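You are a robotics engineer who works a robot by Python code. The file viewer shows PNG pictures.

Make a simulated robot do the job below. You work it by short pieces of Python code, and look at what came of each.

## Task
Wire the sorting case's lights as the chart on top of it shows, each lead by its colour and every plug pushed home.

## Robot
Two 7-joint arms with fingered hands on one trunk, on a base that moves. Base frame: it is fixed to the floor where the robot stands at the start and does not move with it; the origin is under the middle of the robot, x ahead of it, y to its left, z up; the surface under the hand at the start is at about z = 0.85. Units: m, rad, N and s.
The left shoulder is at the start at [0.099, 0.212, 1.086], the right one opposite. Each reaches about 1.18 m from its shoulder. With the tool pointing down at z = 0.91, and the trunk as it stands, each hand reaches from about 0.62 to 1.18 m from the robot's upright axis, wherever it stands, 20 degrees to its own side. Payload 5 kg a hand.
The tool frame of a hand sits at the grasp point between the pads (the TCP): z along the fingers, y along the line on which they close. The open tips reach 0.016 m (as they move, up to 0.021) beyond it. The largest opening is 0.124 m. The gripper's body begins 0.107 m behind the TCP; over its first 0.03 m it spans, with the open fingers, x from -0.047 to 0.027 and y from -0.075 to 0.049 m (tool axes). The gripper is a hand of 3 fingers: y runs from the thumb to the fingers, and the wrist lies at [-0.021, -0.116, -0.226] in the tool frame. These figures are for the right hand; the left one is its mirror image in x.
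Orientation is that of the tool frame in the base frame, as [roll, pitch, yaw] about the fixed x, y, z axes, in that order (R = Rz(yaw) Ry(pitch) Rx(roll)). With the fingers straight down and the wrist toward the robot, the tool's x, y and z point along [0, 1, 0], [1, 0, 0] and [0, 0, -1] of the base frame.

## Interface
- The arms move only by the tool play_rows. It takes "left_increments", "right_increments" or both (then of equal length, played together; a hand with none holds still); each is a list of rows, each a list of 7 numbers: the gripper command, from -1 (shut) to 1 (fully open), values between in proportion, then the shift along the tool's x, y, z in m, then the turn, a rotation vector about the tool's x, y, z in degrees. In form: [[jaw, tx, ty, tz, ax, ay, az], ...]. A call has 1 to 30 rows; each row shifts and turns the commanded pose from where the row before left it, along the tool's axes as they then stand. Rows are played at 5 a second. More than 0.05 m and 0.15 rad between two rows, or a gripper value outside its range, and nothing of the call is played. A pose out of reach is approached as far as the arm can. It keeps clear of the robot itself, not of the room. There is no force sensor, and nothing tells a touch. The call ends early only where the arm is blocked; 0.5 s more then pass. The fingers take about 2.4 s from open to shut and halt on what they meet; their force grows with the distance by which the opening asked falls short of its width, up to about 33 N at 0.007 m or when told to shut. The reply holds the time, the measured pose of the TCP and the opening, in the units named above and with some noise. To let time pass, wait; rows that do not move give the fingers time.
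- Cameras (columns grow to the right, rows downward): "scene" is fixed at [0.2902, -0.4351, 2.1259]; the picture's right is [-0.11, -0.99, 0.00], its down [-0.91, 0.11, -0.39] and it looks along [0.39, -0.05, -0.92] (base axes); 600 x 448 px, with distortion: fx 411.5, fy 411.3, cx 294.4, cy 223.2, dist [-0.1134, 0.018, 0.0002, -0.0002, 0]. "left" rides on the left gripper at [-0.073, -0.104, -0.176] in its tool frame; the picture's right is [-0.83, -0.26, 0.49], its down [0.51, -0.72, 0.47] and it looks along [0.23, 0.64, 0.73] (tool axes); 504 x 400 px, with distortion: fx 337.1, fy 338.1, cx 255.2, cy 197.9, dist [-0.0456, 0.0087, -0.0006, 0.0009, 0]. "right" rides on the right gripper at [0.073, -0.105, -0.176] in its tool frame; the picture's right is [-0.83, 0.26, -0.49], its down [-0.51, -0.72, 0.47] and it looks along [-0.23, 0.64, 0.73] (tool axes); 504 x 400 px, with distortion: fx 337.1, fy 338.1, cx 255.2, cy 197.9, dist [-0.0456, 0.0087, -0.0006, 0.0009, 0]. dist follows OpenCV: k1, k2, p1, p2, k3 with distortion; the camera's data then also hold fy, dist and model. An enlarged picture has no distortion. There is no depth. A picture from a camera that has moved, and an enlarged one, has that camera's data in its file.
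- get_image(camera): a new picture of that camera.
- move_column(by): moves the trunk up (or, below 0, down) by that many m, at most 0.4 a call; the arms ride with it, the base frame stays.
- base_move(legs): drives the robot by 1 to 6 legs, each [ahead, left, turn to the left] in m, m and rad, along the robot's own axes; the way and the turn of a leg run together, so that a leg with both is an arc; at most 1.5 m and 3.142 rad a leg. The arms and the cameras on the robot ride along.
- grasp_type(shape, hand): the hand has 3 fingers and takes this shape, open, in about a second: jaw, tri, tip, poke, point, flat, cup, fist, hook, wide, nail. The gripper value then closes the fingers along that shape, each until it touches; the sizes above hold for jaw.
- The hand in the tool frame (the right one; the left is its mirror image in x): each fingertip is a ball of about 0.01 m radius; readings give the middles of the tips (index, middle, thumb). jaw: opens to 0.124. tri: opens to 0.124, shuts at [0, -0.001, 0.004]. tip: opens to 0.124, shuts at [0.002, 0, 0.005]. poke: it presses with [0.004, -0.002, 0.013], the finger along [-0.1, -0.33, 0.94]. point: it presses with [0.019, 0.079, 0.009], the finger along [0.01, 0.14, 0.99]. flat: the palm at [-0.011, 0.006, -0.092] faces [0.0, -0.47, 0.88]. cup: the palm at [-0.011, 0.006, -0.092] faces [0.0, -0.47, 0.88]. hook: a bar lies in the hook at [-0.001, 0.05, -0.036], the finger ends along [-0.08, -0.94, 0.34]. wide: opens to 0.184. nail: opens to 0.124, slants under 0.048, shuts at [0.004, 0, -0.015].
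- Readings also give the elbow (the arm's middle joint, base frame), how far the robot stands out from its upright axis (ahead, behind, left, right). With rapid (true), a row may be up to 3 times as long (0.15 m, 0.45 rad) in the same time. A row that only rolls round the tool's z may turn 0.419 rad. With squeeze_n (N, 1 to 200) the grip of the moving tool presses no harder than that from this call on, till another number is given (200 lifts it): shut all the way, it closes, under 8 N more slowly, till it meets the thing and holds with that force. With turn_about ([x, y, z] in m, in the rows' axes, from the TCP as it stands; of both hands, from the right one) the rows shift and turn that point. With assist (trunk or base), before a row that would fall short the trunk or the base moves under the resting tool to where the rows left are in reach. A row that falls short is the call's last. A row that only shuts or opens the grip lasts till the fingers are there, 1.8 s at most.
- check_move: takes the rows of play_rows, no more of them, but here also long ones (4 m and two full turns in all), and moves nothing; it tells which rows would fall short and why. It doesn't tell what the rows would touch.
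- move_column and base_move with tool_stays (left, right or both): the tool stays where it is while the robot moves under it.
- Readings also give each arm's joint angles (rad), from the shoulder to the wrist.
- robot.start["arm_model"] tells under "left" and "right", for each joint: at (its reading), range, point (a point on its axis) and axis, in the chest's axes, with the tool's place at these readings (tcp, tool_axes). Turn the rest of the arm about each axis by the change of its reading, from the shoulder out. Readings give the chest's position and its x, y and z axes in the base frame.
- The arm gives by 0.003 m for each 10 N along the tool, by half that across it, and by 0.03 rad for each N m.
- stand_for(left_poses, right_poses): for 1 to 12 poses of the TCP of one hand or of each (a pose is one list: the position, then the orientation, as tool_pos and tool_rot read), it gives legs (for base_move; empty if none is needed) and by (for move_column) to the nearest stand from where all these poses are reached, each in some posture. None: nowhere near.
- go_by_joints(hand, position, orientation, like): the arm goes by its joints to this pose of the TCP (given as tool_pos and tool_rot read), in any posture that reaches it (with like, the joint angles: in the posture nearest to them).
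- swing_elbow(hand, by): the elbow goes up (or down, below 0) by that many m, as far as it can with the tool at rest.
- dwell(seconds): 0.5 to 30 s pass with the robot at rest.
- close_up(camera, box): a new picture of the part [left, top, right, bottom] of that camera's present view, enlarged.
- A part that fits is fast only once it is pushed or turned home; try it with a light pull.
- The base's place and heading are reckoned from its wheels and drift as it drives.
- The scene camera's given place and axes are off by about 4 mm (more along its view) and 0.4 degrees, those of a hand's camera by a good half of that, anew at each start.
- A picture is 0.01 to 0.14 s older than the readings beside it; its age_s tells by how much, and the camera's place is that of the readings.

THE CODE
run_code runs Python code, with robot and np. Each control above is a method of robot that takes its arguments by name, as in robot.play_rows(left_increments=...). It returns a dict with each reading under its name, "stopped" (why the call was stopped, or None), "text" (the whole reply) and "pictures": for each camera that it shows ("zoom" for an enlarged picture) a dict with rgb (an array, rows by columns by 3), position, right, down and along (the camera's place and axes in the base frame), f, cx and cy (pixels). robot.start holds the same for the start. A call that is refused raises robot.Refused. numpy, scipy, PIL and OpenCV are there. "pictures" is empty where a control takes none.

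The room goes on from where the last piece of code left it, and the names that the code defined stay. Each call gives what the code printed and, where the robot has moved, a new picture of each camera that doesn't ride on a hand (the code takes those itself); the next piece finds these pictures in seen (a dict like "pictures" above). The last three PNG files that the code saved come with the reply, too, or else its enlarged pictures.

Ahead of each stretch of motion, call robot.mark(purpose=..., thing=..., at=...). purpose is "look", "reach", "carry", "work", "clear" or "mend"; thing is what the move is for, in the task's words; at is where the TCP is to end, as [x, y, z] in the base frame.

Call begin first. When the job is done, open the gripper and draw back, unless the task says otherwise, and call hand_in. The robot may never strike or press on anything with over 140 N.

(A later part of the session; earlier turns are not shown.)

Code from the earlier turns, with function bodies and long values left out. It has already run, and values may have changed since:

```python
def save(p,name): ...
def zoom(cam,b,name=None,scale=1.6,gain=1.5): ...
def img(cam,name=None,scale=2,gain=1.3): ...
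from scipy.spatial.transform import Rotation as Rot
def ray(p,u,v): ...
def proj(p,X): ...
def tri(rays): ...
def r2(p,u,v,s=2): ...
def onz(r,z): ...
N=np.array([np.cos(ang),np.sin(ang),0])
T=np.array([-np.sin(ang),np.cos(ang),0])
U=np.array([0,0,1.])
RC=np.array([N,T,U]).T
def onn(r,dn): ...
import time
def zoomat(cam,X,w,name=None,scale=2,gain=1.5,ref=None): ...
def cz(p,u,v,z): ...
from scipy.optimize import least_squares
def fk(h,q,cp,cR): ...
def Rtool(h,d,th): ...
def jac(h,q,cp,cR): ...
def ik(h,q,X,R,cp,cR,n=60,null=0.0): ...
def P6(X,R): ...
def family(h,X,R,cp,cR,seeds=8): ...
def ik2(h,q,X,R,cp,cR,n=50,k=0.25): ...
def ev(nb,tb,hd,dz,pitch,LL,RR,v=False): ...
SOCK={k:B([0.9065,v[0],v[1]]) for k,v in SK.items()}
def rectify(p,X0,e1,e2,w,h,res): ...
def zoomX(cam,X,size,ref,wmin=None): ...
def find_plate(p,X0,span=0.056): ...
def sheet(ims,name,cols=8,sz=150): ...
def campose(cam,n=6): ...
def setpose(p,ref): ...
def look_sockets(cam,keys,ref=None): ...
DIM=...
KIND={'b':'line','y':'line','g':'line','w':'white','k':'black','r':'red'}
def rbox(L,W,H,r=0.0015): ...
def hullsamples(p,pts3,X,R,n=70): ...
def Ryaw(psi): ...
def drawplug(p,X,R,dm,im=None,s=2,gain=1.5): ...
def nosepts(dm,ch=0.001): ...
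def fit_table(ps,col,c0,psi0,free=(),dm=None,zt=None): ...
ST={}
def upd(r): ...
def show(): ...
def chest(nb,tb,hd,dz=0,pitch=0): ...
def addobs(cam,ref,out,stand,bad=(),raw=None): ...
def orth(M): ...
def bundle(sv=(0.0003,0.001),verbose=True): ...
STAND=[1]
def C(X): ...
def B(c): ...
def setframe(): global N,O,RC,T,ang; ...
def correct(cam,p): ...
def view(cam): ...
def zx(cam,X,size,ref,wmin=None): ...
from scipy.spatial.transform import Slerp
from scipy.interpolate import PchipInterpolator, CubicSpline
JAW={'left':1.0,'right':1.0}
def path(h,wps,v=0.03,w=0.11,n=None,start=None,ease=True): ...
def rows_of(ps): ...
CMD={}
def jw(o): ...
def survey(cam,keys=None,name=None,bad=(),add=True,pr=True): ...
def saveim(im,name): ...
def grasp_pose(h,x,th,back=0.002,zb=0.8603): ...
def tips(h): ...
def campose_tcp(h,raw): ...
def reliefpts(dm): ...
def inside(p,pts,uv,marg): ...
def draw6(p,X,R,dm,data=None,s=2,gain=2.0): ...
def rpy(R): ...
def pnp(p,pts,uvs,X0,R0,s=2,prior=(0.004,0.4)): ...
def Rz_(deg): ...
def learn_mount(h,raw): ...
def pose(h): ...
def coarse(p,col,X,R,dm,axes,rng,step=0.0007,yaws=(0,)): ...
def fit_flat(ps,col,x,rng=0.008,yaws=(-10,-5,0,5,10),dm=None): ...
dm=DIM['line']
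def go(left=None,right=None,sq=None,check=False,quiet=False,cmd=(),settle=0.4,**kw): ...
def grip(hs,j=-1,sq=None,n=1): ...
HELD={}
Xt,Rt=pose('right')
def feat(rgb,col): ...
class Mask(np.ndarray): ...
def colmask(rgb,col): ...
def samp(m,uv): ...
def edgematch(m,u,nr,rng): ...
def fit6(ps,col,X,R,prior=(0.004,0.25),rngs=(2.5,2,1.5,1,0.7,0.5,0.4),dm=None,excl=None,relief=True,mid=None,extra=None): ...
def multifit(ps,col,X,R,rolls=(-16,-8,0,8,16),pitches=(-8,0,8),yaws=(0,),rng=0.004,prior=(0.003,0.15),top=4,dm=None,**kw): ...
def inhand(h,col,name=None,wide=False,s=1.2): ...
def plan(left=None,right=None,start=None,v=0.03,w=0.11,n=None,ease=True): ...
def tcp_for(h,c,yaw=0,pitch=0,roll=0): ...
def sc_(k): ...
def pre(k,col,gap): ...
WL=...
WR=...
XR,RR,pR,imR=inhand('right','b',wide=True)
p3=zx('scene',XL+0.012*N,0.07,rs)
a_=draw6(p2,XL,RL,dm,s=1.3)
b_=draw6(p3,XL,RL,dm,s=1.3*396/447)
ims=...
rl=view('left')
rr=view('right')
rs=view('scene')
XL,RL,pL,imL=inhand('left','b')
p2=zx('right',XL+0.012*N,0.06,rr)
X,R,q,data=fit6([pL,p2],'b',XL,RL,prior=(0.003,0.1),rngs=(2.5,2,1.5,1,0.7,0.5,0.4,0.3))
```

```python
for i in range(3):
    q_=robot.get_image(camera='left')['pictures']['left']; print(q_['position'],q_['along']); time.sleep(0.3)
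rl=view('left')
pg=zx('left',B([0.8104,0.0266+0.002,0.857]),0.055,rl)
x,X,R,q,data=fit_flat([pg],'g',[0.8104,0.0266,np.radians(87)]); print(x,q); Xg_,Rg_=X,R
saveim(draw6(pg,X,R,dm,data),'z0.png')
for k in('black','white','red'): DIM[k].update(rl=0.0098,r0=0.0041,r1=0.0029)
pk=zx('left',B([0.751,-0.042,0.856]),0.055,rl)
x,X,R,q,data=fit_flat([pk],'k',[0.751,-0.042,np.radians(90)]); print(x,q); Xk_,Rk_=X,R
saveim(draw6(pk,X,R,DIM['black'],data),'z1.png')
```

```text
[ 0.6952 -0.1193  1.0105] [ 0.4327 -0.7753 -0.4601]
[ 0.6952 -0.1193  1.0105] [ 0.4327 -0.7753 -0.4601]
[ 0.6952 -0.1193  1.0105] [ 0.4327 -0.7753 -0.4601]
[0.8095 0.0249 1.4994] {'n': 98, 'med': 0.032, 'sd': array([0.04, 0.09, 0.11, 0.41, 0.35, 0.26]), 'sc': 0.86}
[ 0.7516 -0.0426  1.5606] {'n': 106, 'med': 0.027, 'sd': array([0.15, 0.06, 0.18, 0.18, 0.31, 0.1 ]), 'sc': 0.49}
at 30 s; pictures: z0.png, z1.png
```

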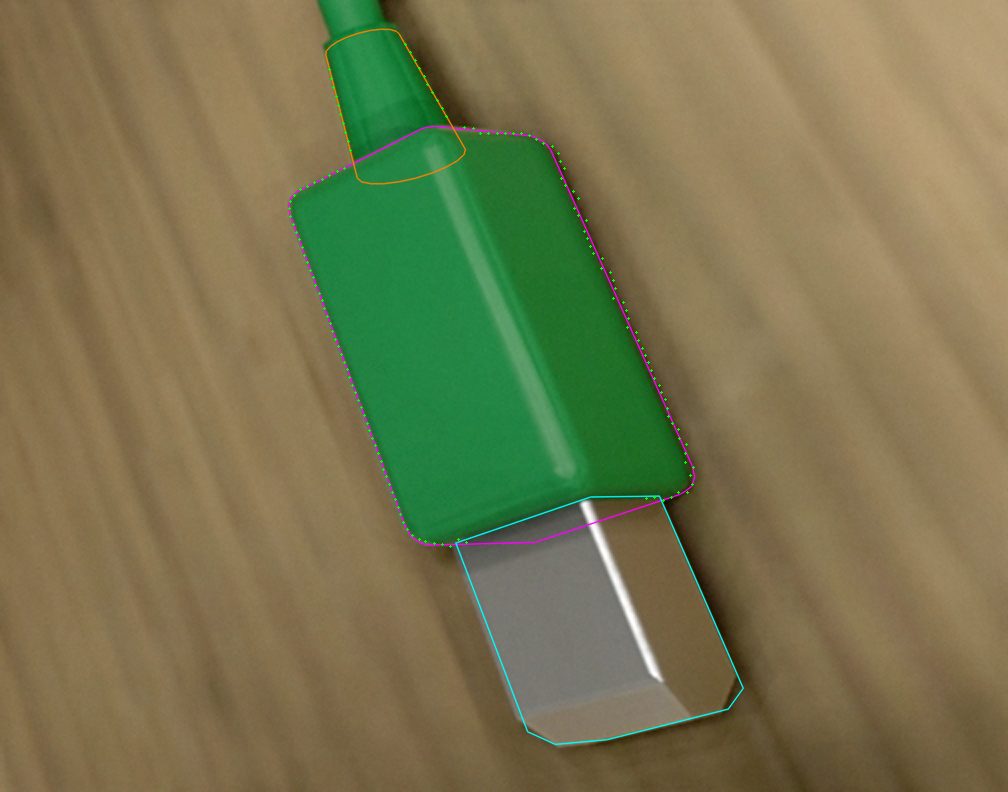

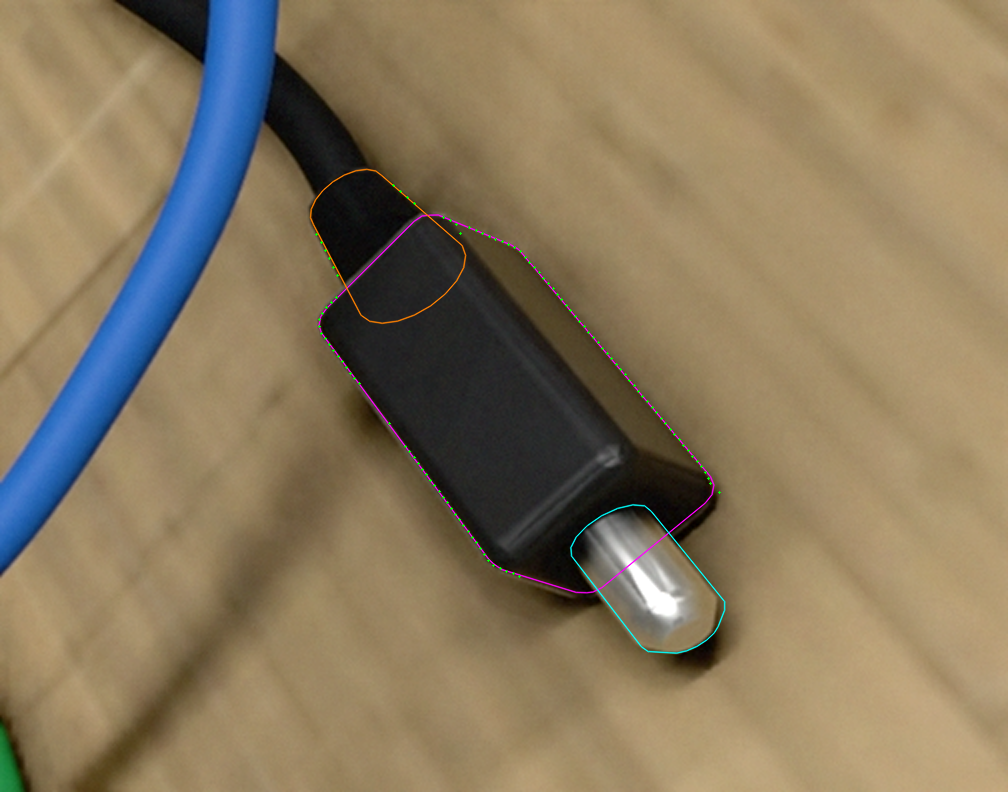

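```python
DIM['black'].update(W=0.012,H=0.012)
def nosepts(dm):
    x0=dm['L']/2; x1=x0+dm['nl']
    if dm['nw']==dm['nh']:
        a_=np.linspace(0,2*np.pi,16,endpoint=False); cs=np.c_[np.cos(a_),np.sin(a_)]; r=dm['nw']/2; ch=min(0.001,r*0.4)
        return np.vstack([np.c_[np.full(16,x),cs*rr] for x,rr in ((x0,r),(x1-1.5*ch,r),(x1,r-ch))])
    sg=np.array([[1,1],[1,-1],[-1,-1],[-1,1]]); hw=np.array([dm['nw'],dm['nh']])/2; ch=min(0.0013,dm['nh']*0.25)
    return np.vstack([np.c_[np.full(4,x),sg*hh] for x,hh in ((x0,hw),(x1-0.002,hw),(x1,hw-ch))])
def local_view(cam,keys,add=True):
    """camera pose of this instant, tied to the sockets it sees"""
    ref=view(cam); _,out,ims=look_sockets(cam,keys,ref)
    good={k:v for k,v in out.items() if v[2]>4 and abs(v[1][0]-0.0228)<0.0007 and abs(v[1][1]-0.0208)<0.0006 and np.linalg.norm(v[0]-SOCK[k])<0.005}
    if add and good and cam!='scene': addobs(cam,ref,good,STAND[0])
    if not good: print('  ',cam,'no sockets seen'); return ref
    M=np.array([ref['right'],ref['down'],ref['along']]); pos=ref['position']
    obs=np.array([M@(v[0]-pos) for v in good.values()]); cc=np.array([M@(SOCK[k]-pos) for k in good])
    def res(x):
        c_=Rot.from_rotvec(-x[3:]).apply(cc-x[:3]); return np.r_[((c_[:,:2]/c_[:,2:]-obs[:,:2]/obs[:,2:])*obs[:,2:]/0.0001).ravel(),x[:3]/0.0005,x[3:]/0.0015]
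    x=least_squares(res,np.zeros(6),x_scale=0.001).x
    print('  ',cam,'tie',{k:((v[0]-SOCK[k])@RC*1e3)[1:].round(1).tolist() for k,v in good.items()},'corr',(x*1e3).round(1))
    M2=Rot.from_rotvec(-x[3:]).as_matrix()@M; q=dict(ref); q.update(position=pos+M.T@x[:3],right=M2[0],down=M2[1],along=M2[2]); return q
def fitN(ps,col,X,R,prior=(0.003,0.1),rngs=(2,1.4,1,0.7,0.5,0.4,0.3),off=0.0004,pts=None,extra=None):
    dm=DIM[KIND[col]]; X0,R0=X.copy(),R.copy(); ms=[colmask(p['rgb'],col) for p in ps]
    body=rbox(dm['L'],dm['W'],dm['H']); rel=reliefpts(dm); x=np.zeros(6+2*len(ps))
    un=lambda x:(X0+R0@x[:3],R0@Rot.from_rotvec(x[3:6]).as_matrix())
    of=lambda x,i:x[6+2*i]*ps[i]['right']+x[7+2*i]*ps[i]['down']
    for rg in rngs:
        X,R=un(x); data=[]
        for i,(p,m) in enumerate(zip(ps,ms)):
            Xi=X+of(x,i); mm=p['f']/((X-p['position'])@p['along'])/1000
            for pt,oth,n_ in ((body,rel,160),(rel,body,60)):
                m3,u,nr=hullsamples(p,pt,Xi,R,n_); tg=edgematch(m,u,nr,(rg if i else min(rg,0.8))*mm+1)
                ok=~np.isnan(tg)&~inside(p,Xi+oth@R.T,u,0.5*mm)
                if pt is rel: ok&=(m3[:,0]>rel[:,0].min()+0.0005)
                if ok.any(): data.append((p,m3[ok],u[ok]+nr[ok]*tg[ok,None],nr[ok],mm,i))
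        sg=max(0.07,rg*0.2)
        def res(x):
            X,R=un(x); r_=np.concatenate([((proj(p,X+of(x,i)+m3@R.T)-tu)*nr).sum(1)/mm/sg for p,m3,tu,nr,mm,i in data])
            e=[np.sign(r_)*np.sqrt(np.log1p(r_**2))*0.6,x[:3]/prior[0],x[3:6]/prior[1],x[6:]/off]
            for i,m3,uv in pts or []:
                mm=ps[i]['f']/((X-ps[i]['position'])@ps[i]['along'])/1000; e.append((proj(ps[i],X+of(x,i)+R@m3)-uv)/mm/0.12)
            if extra: e.append(extra(X,R))
            return np.concatenate(e)
        so=least_squares(res,x,x_scale=[.001]*3+[.05]*3+[.001]*(len(x)-6)); x=so.x
    X,R=un(x); sd=np.sqrt(np.diag(np.linalg.inv(so.jac.T@so.jac)))
    return X,R,dict(n=[sum(len(d[1]) for d in data if d[5]==i) for i in range(len(ps))],off=(x[6:]*1e3).round(1),sd=np.r_[sd[:3]*1e3,np.degrees(sd[3:6])].round(2)),data,[of(x,i) for i in range(len(ps))]
def tipof(X,R,col): d=DIM[KIND[col]]; return X+R[:,0]*(d['L']/2+d['nl'])
vl=local_view('left',['L2','Aout','Bin'],add=False); vr=local_view('right',['L1','SUP'],add=False)
setpose(pL,vl); setpose(p2,vr)
X,R,q,data,ofs=fitN([pL,p2],'b',XL,RL); print(C(X),rpy(R),q,'tip-sock',(tipof(X,R,'b')-SOCK['L1'])@RC*1e3)
saveim(draw6(p2,X+ofs[1],R,dm,data,gain=1.6),'z1.png'); saveim(draw6(pL,X+ofs[0],R,dm,data,s=1.3),'z2.png')
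```

```text
left tie {'L2': [-0.1, 0.4], 'Aout': [0.1, 0.8], 'Bin': [0.1, 0.8]} corr [ 0.2  0.1  0.  -0.3  1.   0.4]
   right tie {'L1': [-0.3, -0.9], 'SUP': [-0.5, -1.2]} corr [ 0.2 -0.1 -0.3  1.1  1.3  0.1]
[ 0.8677 -0.0329  0.8959] [ 0.9 -2.6  3. ] {'n': [61, 46], 'off': array([ 0.1, -0. ,  0.1, -0.1]), 'sd': array([0.36, 0.36, 0.36, 0.8 , 0.23, 0.25])} tip-sock [-12.939    2.1525   1.0524]
at 30 s; pictures: z1.png, z2.png
```

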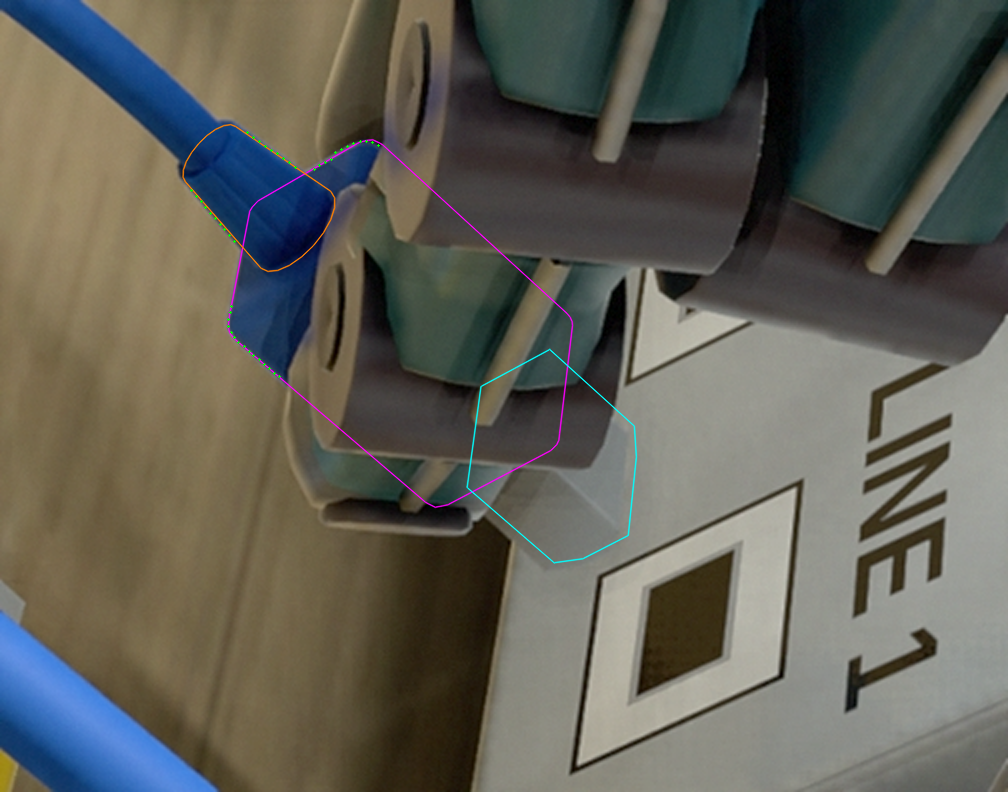

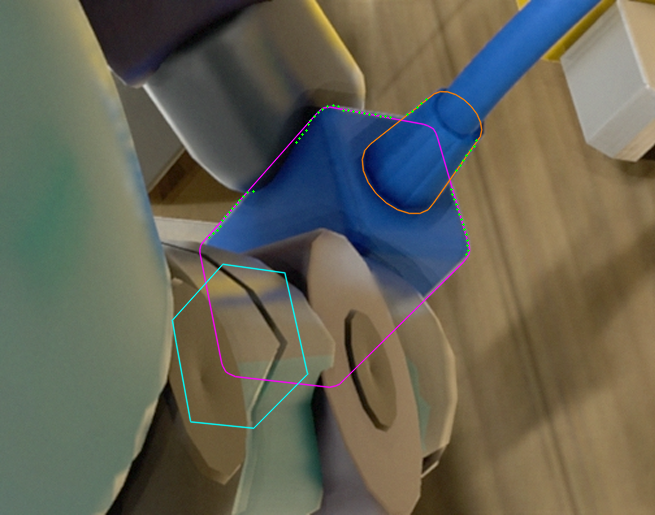

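```python
def sethold(h,X,R):
    Xt,Rt=pose(h); HELD[h]=(Rt.T@(X-Xt),Rt.T@R)
R=R@Rot.from_euler('y',0.8,degrees=True).as_matrix(); sethold('left',X,R)
OTH={'left':'right','right':'left'}
def measure(h,col,k,keys_own,keys_oth,name='z0.png',wide=False,oth=True,rngs=(2,1.4,1,0.7,0.5,0.4,0.3),own_first=True):
    dm=DIM[KIND[col]]; o=OTH[h]
    v1=local_view(h,keys_own) if keys_own else view(h)
    Xt,Rt=pose(h); X=Xt+Rt@HELD[h][0]; R=Rt@HELD[h][1]
    p1=zx(h,X,0.05,v1); ft=np.array(ST[h+'_fingertips']); tp=Xt+ft[[0,2]]@Rt.T
    if own_first:
        kw=dict(rolls=(-16,-8,0,8,16),pitches=(-16,-8,0,8,16)) if wide else dict(rolls=(-5,0,5),pitches=(-5,0,5))
        X,R,q,data=multifit([p1],col,X,R,mid=(tp.mean(0),0.00015),**kw)
        print('  own',C(X),rpy(R),'tip',((tipof(X,R,col)-SOCK[k])@RC*1e3).round(1),q['n'])
    ps=[p1]
    if oth:
        v2=local_view(o,keys_oth) if keys_oth else view(o); p2=zx(o,X+0.010*N,0.06,v2)
        if p2 is not None: ps.append(p2)
    X,R,q,data,ofs=fitN(ps,col,X,R,rngs=rngs,extra=lambda X,R:[(tp.mean(0)-X)@R[:,1]/0.0008])
    print(h[0],k,'plug',rpy(R),'tip-sock',((tipof(X,R,col)-SOCK[k])@RC*1e3).round(1),'tips',((tp-X)@R*1e3).round(1).tolist(),q)
    ims=[draw6(p,X+f,R,dm,data,s=s_,gain=g_) for p,f,s_,g_ in zip(ps,ofs,(1.0,1.7),(2.0,1.6))]
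    if len(ims)==2: ims[0]=np.vstack([ims[0],np.zeros((ims[1].shape[0]-ims[0].shape[0],ims[0].shape[1],3),np.uint8)])
    saveim(np.hstack(ims),name); sethold(h,X,R); LAST.update(ps=ps,X=X,R=R)
    return X,R
LAST={}
robot.mark(purpose='work',thing='blue plug into LINE 1',at=tcp_for('left',pre('L1','b',-0.013))[0].tolist())
go(left=[tcp_for('left',pre('L1','b',0.003))],v=0.005,w=0.03)
X,R=measure('left','b','L1',['L2','Aout','Bin'],['L1','SUP'])
```

```text
l 3 rows; err mm [ 0.  -1.4  1.6] deg [ 0.11 -0.32 -0.3 ] open 0.0106 q [ 1.95  0.83 -2.27  1.71  0.67 -0.13  0.26] elb [0.6  0.41 1.36]
   left tie {'L2': [-0.2, 1.4], 'Aout': [0.0, 1.7], 'Bin': [0.1, 1.9]} corr [ 0.8  0.1  0.2 -0.8  2.  -0.3]
  own [ 0.8766 -0.0342  0.8971] [ 3.3 -0.7  0.5] tip [-4.  -0.2  1.4] 48
   right tie {'L1': [-0.2, -1.1], 'SUP': [-0.7, -1.4]} corr [ 0.3 -0.1 -0.3  1.2  1.5 -0.3]
l L1 plug [ 2.5 -1.4  1.1] tip-sock [-3.3 -0.3  1.4] tips [[-3.2, -14.9, 6.1], [-3.0, 15.7, 5.2]] {'n': [63, 54], 'off': array([ 0.1, -0.1,  0.1,  0.1]), 'sd': array([0.36, 0.34, 0.36, 0.74, 0.21, 0.25])}
at 31 s; pictures: scene, z0.png
```

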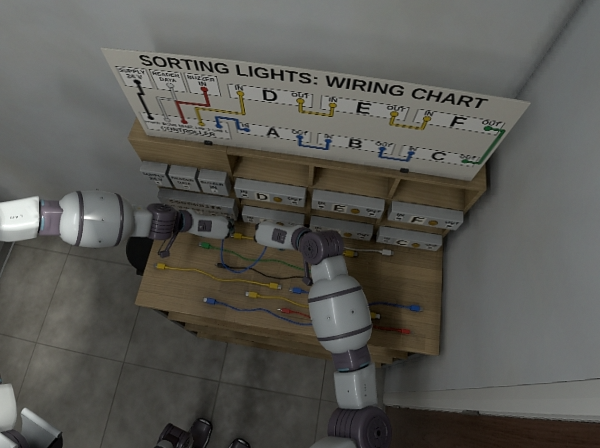

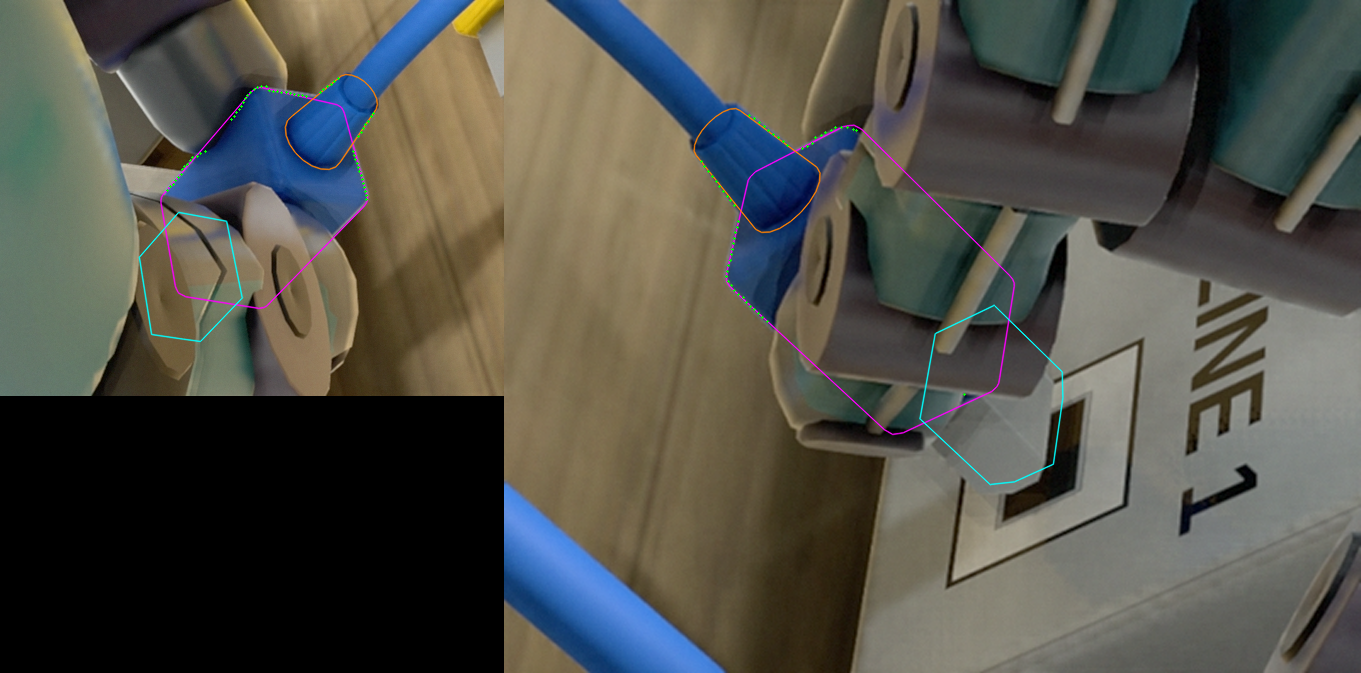

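```python
def push(h,dn,dt=0,dz=0,n=6,cmd=False,rot=None):
    X,R=CMD[h] if cmd else pose(h)
    X1=X+dt*T+dz*U; wp=[]
    if abs(dt)+abs(dz)>0: wp.append((X1+np.sign(dn)*min(abs(dn)*0.2,0.002)*N,R))
    wp.append((X1+dn*N,R))
    return go(**{h:wp},v=abs(dn)/n*1.2+1e-5,cmd=(h,) if cmd else (),ease=False)
push('left',0.0033+0.013+0.003,0.0003,-0.0006,n=8)
print(ST['left_fingertips'])
X,R=measure('left','b','L1',['L2','Aout','Bin'],['SUP'])
```

```text
l 7 rows; err mm [-6.3  0.   0.8] deg [ 0.01  0.02 -0.17] open 0.0099 q [ 1.98  0.79 -2.32  1.67  0.7  -0.08  0.27] elb [0.6  0.4  1.37]
[[-0.0032, 0.0152, 0.0042], [0.0115, -0.0028, -0.0709], [-0.0021, -0.0137, 0.0028]]
   left tie {'L2': [-0.5, 0.8], 'Aout': [-1.7, 0.9], 'Bin': [-2.4, 0.9]} corr [ 0.5  0.2  0.5 -2.1  1.2 -0.5]
  own [ 0.8884 -0.0332  0.8976] [ 5.4 -1.7  6.3] tip [7.6 3.4 2.4] 49
   right tie {'SUP': [0.3, -0.9]} corr [ 0.2 -0.1 -0.1  0.4  1.1  0.3]
l L1 plug [3.2 0.5 4. ] tip-sock [8.4 1.6 0.5] tips [[-4.0, -13.8, 7.4], [-1.8, 15.0, 5.3]] {'n': [59, 58], 'off': array([-0.1, -0.1, -0.1,  0.1]), 'sd': array([0.36, 0.34, 0.36, 0.65, 0.21, 0.24])}
at 33 s; pictures: scene, z0.png
```

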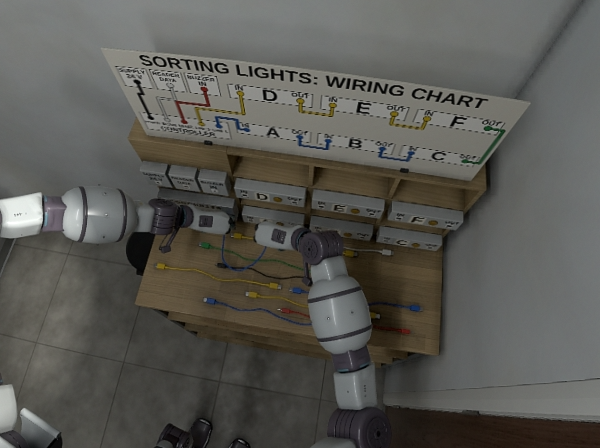

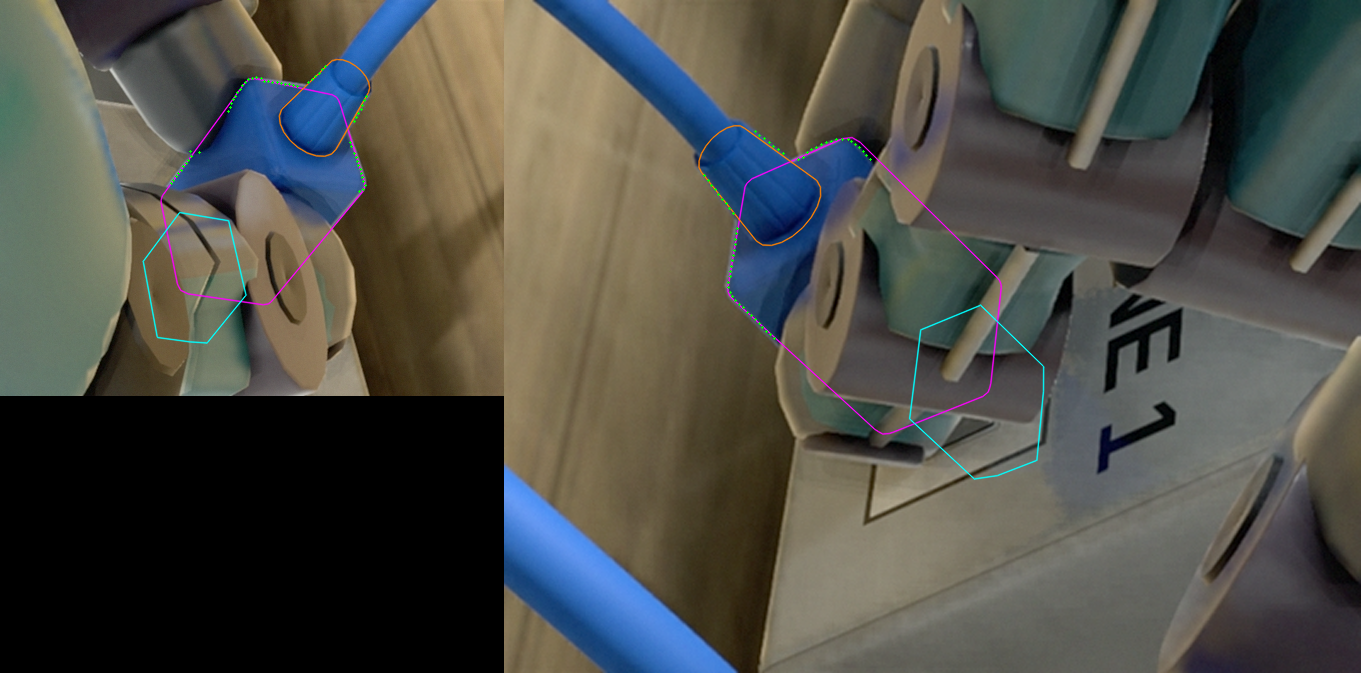

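```python
X,R=CMD['left']
go(left=[(X-0.0015*U,R),(X-0.0015*U+0.003*N,R)],v=0.001,cmd=('left',),ease=False)
print(ST['left_fingertips'])
X,R=measure('left','b','L1',['L2','Aout','Bin'],['SUP'])
```

```text
l 5 rows; err mm [-6.9 -0.6  0.9] deg [ 0.08 -0.08 -0.1 ] open 0.0098 q [ 1.98  0.79 -2.32  1.66  0.7  -0.08  0.27] elb [0.6  0.39 1.37]
[[-0.0034, 0.0158, 0.0061], [0.0115, -0.0028, -0.0709], [-0.0015, -0.0131, 0.0031]]
   left tie {'L2': [-1.2, 0.2], 'Aout': [-2.9, 0.1], 'Bin': [-3.5, 0.1]} corr [ 0.3  0.7 -0.1 -1.9  0.4 -0.4]
  own [ 0.893  -0.0347  0.8957] [ 1.6 -6.1  8.1] tip [12.   2.6  2.4] 53
   right tie {'SUP': [0.3, -0.9]} corr [ 0.2 -0.1 -0.1  0.5  1.1  0.3]
l L1 plug [ 0.1 -1.8  3.8] tip-sock [11.4  0.8  0.6] tips [[-3.6, -14.9, 4.6], [-1.7, 14.1, 5.7]] {'n': [65, 58], 'off': array([-0.1,  0.1, -0.1, -0.2]), 'sd': array([0.35, 0.33, 0.37, 0.71, 0.22, 0.23])}
at 35 s; pictures: scene, z0.png
```

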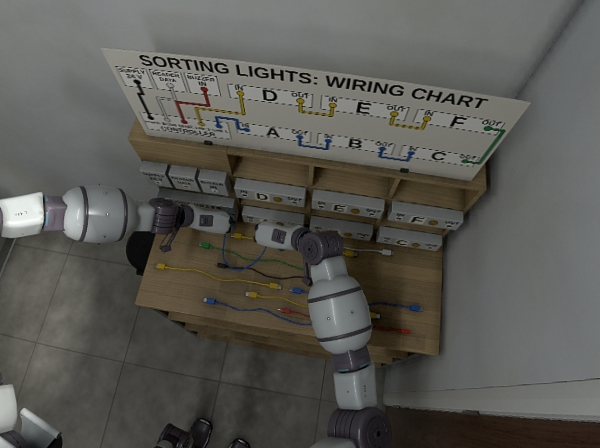

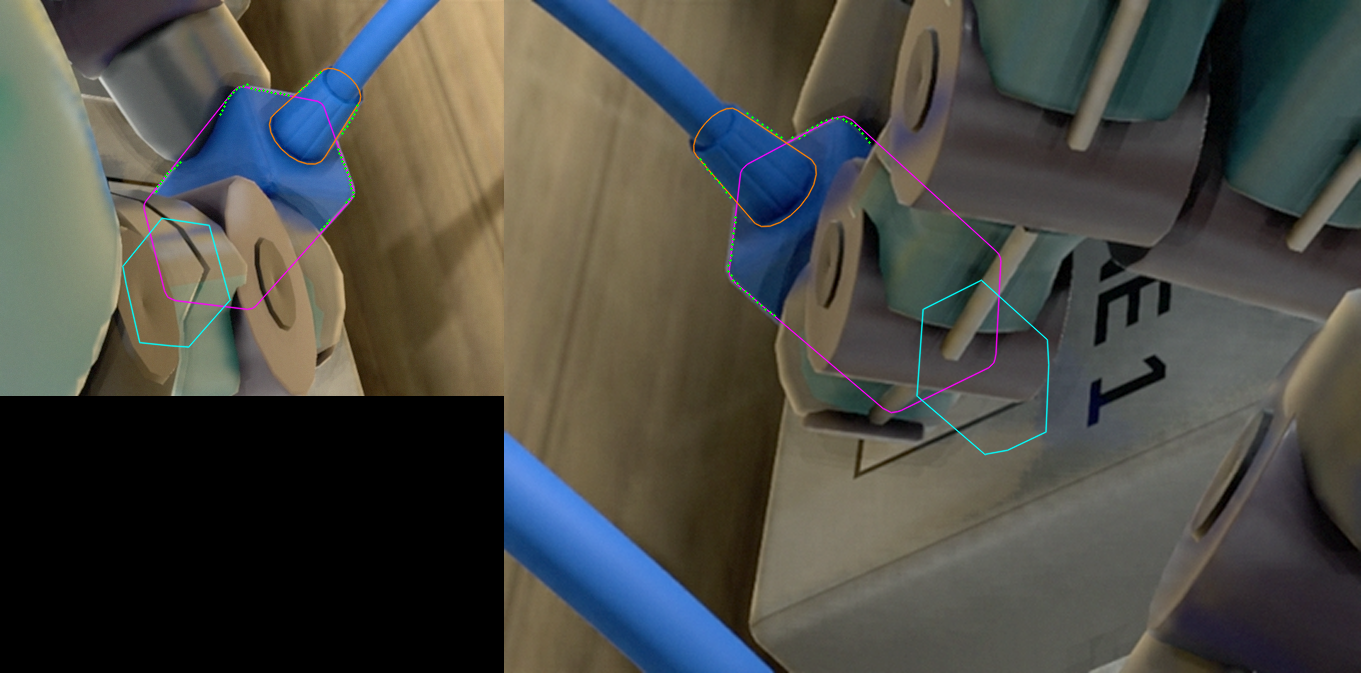

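```python
X,R=CMD['left']
go(left=[(X+0.003*N,R)],v=0.001,cmd=('left',),ease=False)
print(ST['left_fingertips'])
X,R=measure('left','b','L1',['L2','Aout','Bin'],['SUP'])
```

```text
l 4 rows; err mm [-8.   0.7  1.9] deg [-0.08  0.01 -0.09] open 0.0098 q [ 1.98  0.78 -2.33  1.66  0.71 -0.07  0.27] elb [0.6  0.4  1.37]
[[-0.0034, 0.0158, 0.0061], [0.0115, -0.0028, -0.0709], [-0.0015, -0.0131, 0.0031]]
   left tie {'L2': [-0.2, 1.1], 'Aout': [-0.9, 1.9], 'Bin': [-1.3, 2.2]} corr [ 0.5  0.1  0.8 -2.1  2.9  1. ]
  own [ 0.8929 -0.0325  0.898 ] [ 13.  -12.8  13.3] tip [11.   7.   7.8] 49
   right tie {'SUP': [0.4, -0.9]} corr [ 0.2 -0.1 -0.1  0.4  1.1  0.3]
l L1 plug [ 7.4 -6.7  7.8] tip-sock [12.6  3.7  3.8] tips [[-3.9, -13.7, 6.8], [0.1, 14.9, 3.9]] {'n': [69, 35], 'off': array([-0.2,  0. , -0.2, -0.1]), 'sd': array([0.33, 0.35, 0.39, 1.12, 0.64, 0.73])}
at 36 s; pictures: scene, z0.png
```

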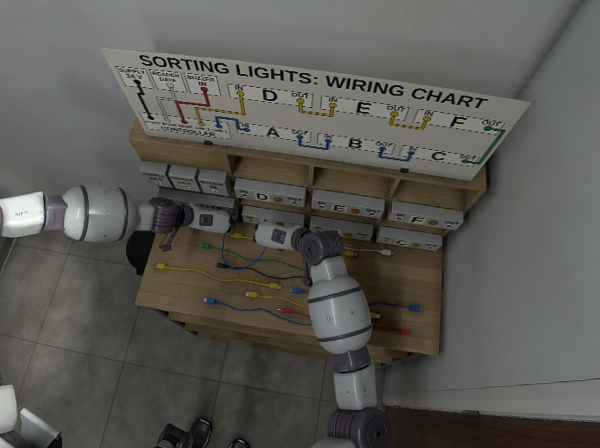

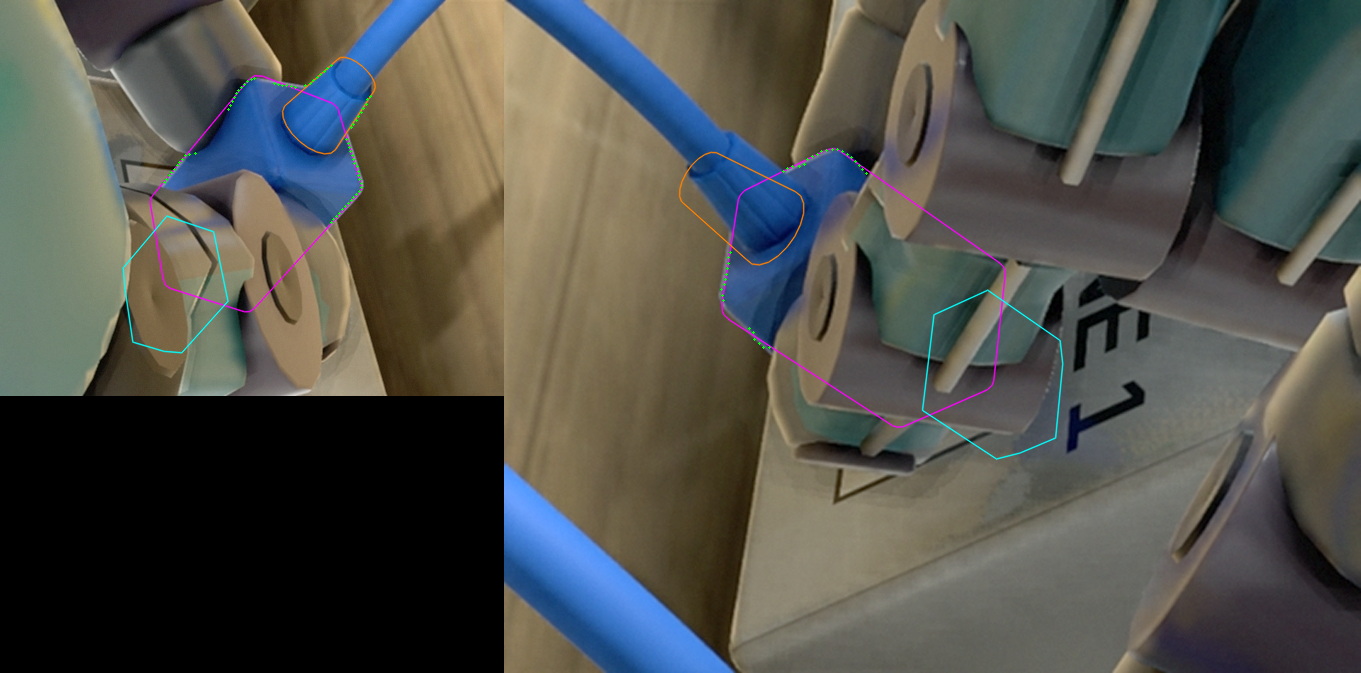

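```python
def depth(k,col,cams,name='z0.png',d0=None,size=0.06,pr=True):
    """cams: list of (camera, tie keys). Depth of the nose in socket k, plug along the socket's axis."""
    dm=DIM[KIND[col]]; R0_=RC.copy(); home=SOCK[k]-N*dm['L']/2; ps=[]
    for cam,keys in cams:
        v_=local_view(cam,keys,add=False) if keys else view(cam); p=zx(cam,home,size if cam!='scene' else 0.08,v_)
        if p is not None: ps.append(p)
    body=rbox(dm['L'],dm['W'],dm['H']); rel=reliefpts(dm); gs=np.arange(-0.002,dm['nl']+0.004,0.0004); tot=np.zeros(len(gs)); each=[]
    for p in ps:
        sc=np.array([coarse(p,col,home-g*N,R0_,dm,[p['right'],p['down']],0.0008,step=0.0004)[0] for g in gs]); tot+=sc; each.append(round(gs[np.argmax(np.convolve(sc,np.ones(5)/5,'same'))]*1e3,1))
    g=gs[np.argmax(np.convolve(tot,np.ones(5)/5,'same'))]
    ex=lambda X,R:((X+R[:,0]*(dm['L']/2+dm['nl']/2)-SOCK[k])@RC)[1:]/0.0002
    X,R,q,data,ofs=fitN(ps,col,home-g*N,R0_,prior=(0.003,0.012),rngs=(0.8,0.6,0.4,0.3),extra=ex)
    gap=(SOCK[k]-X)@N-dm['L']/2
    print(k,'gap mm',round(gap*1e3,2),'each',each,rpy(R),q)
    ims=[draw6(p,X+f,R,dm,data,s=1.3*396/p['rgb'].shape[0],gain=1.7)[:510] for p,f in zip(ps,ofs)]
    if name: saveim(np.hstack(ims),name)
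    return gap
depth('L1','b',[('right',['SUP']),('left',['L2','Aout','Bin'])])
rs=view('scene'); p3=zx('scene',SOCK['L1'],0.06,rs); saveim(draw6(p3,SOCK['L1']-N*0.0129,RC,dm,s=1.5,gain=1.6),'z1.png')
```

```text
right tie {'SUP': [0.3, -0.9]} corr [ 0.2 -0.1 -0.1  0.4  1.1  0.3]
   left tie {'L2': [-0.2, 1.1], 'Aout': [-0.9, 1.9], 'Bin': [-1.3, 2.2]} corr [ 0.5  0.1  0.8 -2.1  2.9  1. ]
L1 gap mm 0.08 each [np.float64(-0.4), np.float64(0.0)] [-0.2 -0.2  0.8] {'n': [57, 57], 'off': array([-0.3,  0.2, -0.3, -0. ]), 'sd': array([0.35, 0.18, 0.18, 0.45, 0.21, 0.22])}
at 36 s; pictures: z0.png, z1.png
```

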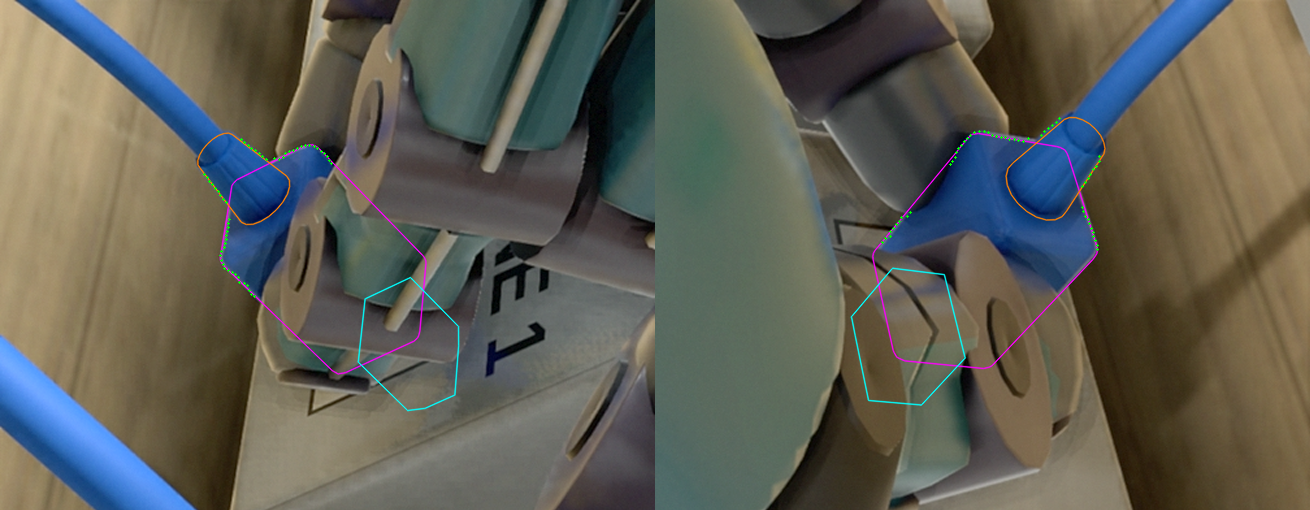

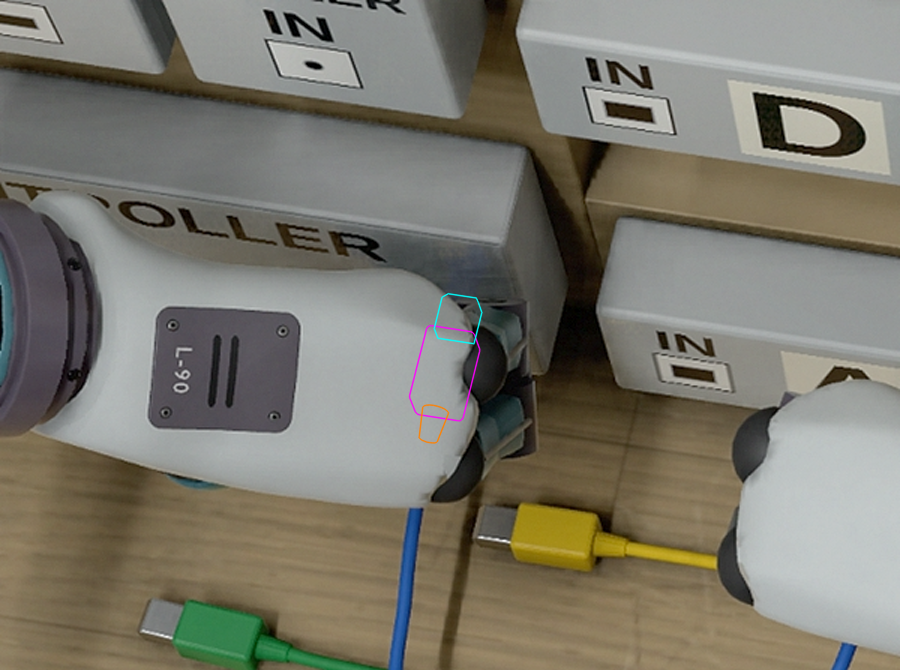

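```python
X,R=CMD['left']; Xm,Rm=pose('left')
go(left=[(Xm-0.0025*N,R)],v=0.004,cmd=('left',),ease=False)
g=depth('L1','b',[('right',['SUP']),('left',['L2','Aout','Bin'])])
```

```text
l 3 rows; err mm [ 0.5 -0.4 -1.9] deg [ 0.01 -0.07  0.07] open 0.0095 q [ 1.97  0.8  -2.31  1.67  0.7  -0.09  0.27] elb [0.6  0.4  1.37]
   right tie {'SUP': [0.2, -0.4]} corr [ 0.1 -0.  -0.   0.2  0.5  0.2]
   left tie {'L2': [-1.7, -0.3], 'Aout': [-2.9, 0.1], 'Bin': [-3.4, 0.2]} corr [ 0.   1.  -0.5 -1.8  0.8  0.9]
L1 gap mm 0.18 each [np.float64(-0.4), np.float64(-1.2)] [ 0.2 -0.3 -0.8] {'n': [49, 61], 'off': array([-0.1, -0.4, -0.2,  0.2]), 'sd': array([0.34, 0.18, 0.18, 0.53, 0.22, 0.22])}
at 37 s; pictures: scene, z0.png
```

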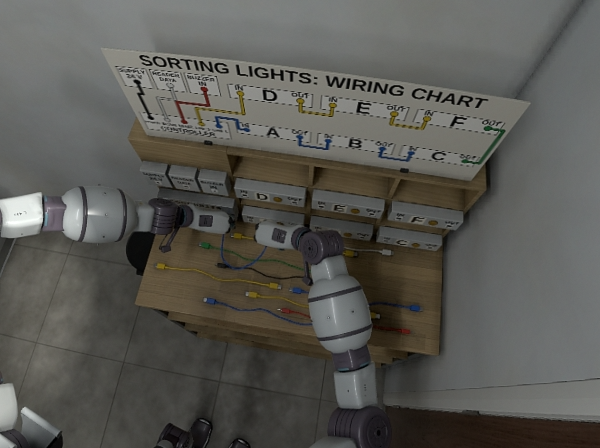

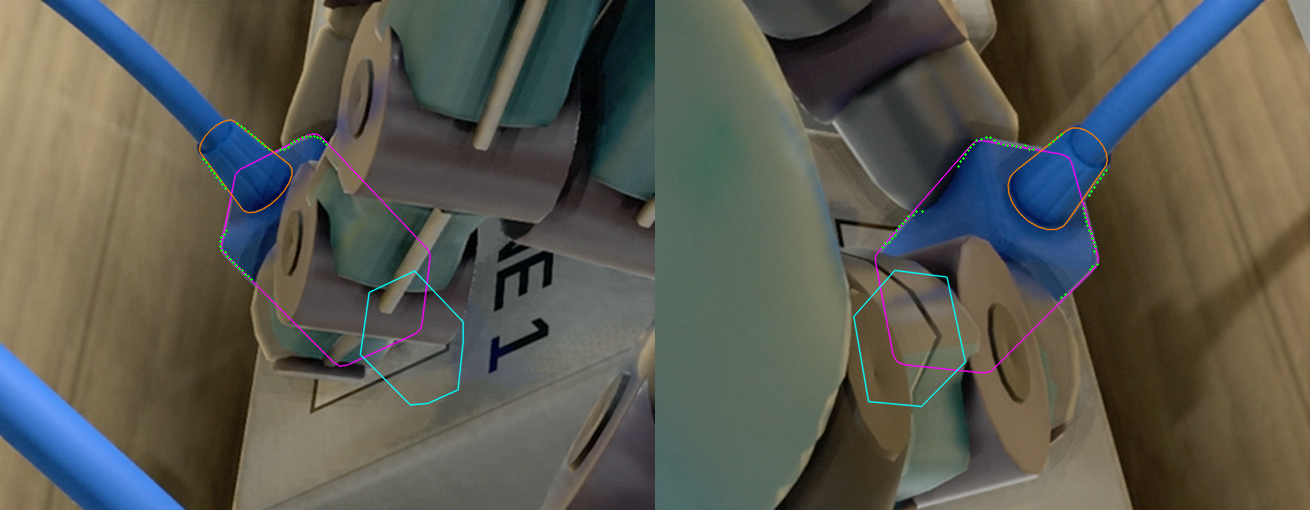

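```python
def Rv(h,yaw=0,tilt=30): return Rtool(h,Rz_(yaw)@N,np.radians(tilt))
robot.mark(purpose='clear',thing='blue plug in LINE 1',at=B([0.84,0.045,0.98]).tolist())
grip(['left'],jw(0.03))
X,R=pose('left')
robot.mark(purpose='carry',thing='blue plug to A IN',at=tcp_for('right',pre('Ain','b',0.005))[0].tolist())
WL=[(X-0.035*R[:,2],R),(B([0.84,0.02,0.975]),Rv('left')),(B([0.84,0.045,0.98]),Rv('left'))]
WR=[tcp_for('right',[0.842,-0.185,0.965],-5,1,3),tcp_for('right',[0.855,-0.135,0.92],0),tcp_for('right',pre('Ain','b',0.006))]
go(left=WL,right=WR)
X,R=measure('right','b','Ain',['Aout','L2','BUZZ','SCAN','POW'],['Ain','Aout','Bin','L2'])
depth('L1','b',[('left',['L2','Ain']),('scene',['L2','BUZZ'])],name='z1.png')
```

```text
l open 0.0285 tips [-0.0011, 0.0242, 0.0049] [0.0002, -0.0258, 0.0042] dev [-1.3 -0.1 -1.4]
l 6 rows; err mm [0.9 0.5 1. ] deg [-0.27  0.05  0.27] open 0.0285 q [ 2.28  0.91 -2.55  1.89  1.05 -0.13 -0.07] elb [0.55 0.46 1.45]
r 6 rows; err mm [ 1.  -0.  -0.9] deg [-0.28 -0.1   0.01] open 0.0086 q [ 1.16  0.28 -0.96  1.24  1.52 -1.02 -1.49] elb [ 0.39 -0.43  1.07]
   right tie {'BUZZ': [0.8, -1.3], 'SCAN': [0.7, -1.3], 'POW': [0.6, -1.2]} corr [ 0.6  0.1 -0.1  0.4  1.2 -0.6]
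  own [ 0.8765 -0.1118  0.8966] [ 3.5  0.6 -0.5] tip [-4.1 -1.2  0.3] 49
   left tie {'L2': [-0.3, 2.1]} corr [ 0.9  0.1 -0.1 -0.4  2.5 -0.6]
r Ain plug [4.9 2.  1.9] tip-sock [-2.1  2.1 -2.1] tips [[-5.2, 12.8, 4.9], [-3.9, -16.6, 4.3]] {'n': [58, 54], 'off': array([-0.2, -0.3, -0.2,  0.3]), 'sd': array([0.34, 0.33, 0.35, 0.65, 0.19, 0.21])}
   left tie {'L2': [-0.3, 2.1]} corr [ 0.9  0.1 -0.1 -0.4  2.5 -0.6]
   scene no sockets seen
L1 gap mm 0.18 each [np.float64(-0.8), np.float64(0.0)] [ 0.6 -0.1 -0.8] {'n': [144, 122], 'off': array([ 0.1, -0.2, -0.1,  0. ]), 'sd': array([0.31, 0.17, 0.19, 0.32, 0.14, 0.1 ])}
at 41 s; pictures: scene, z0.png, z1.png
```

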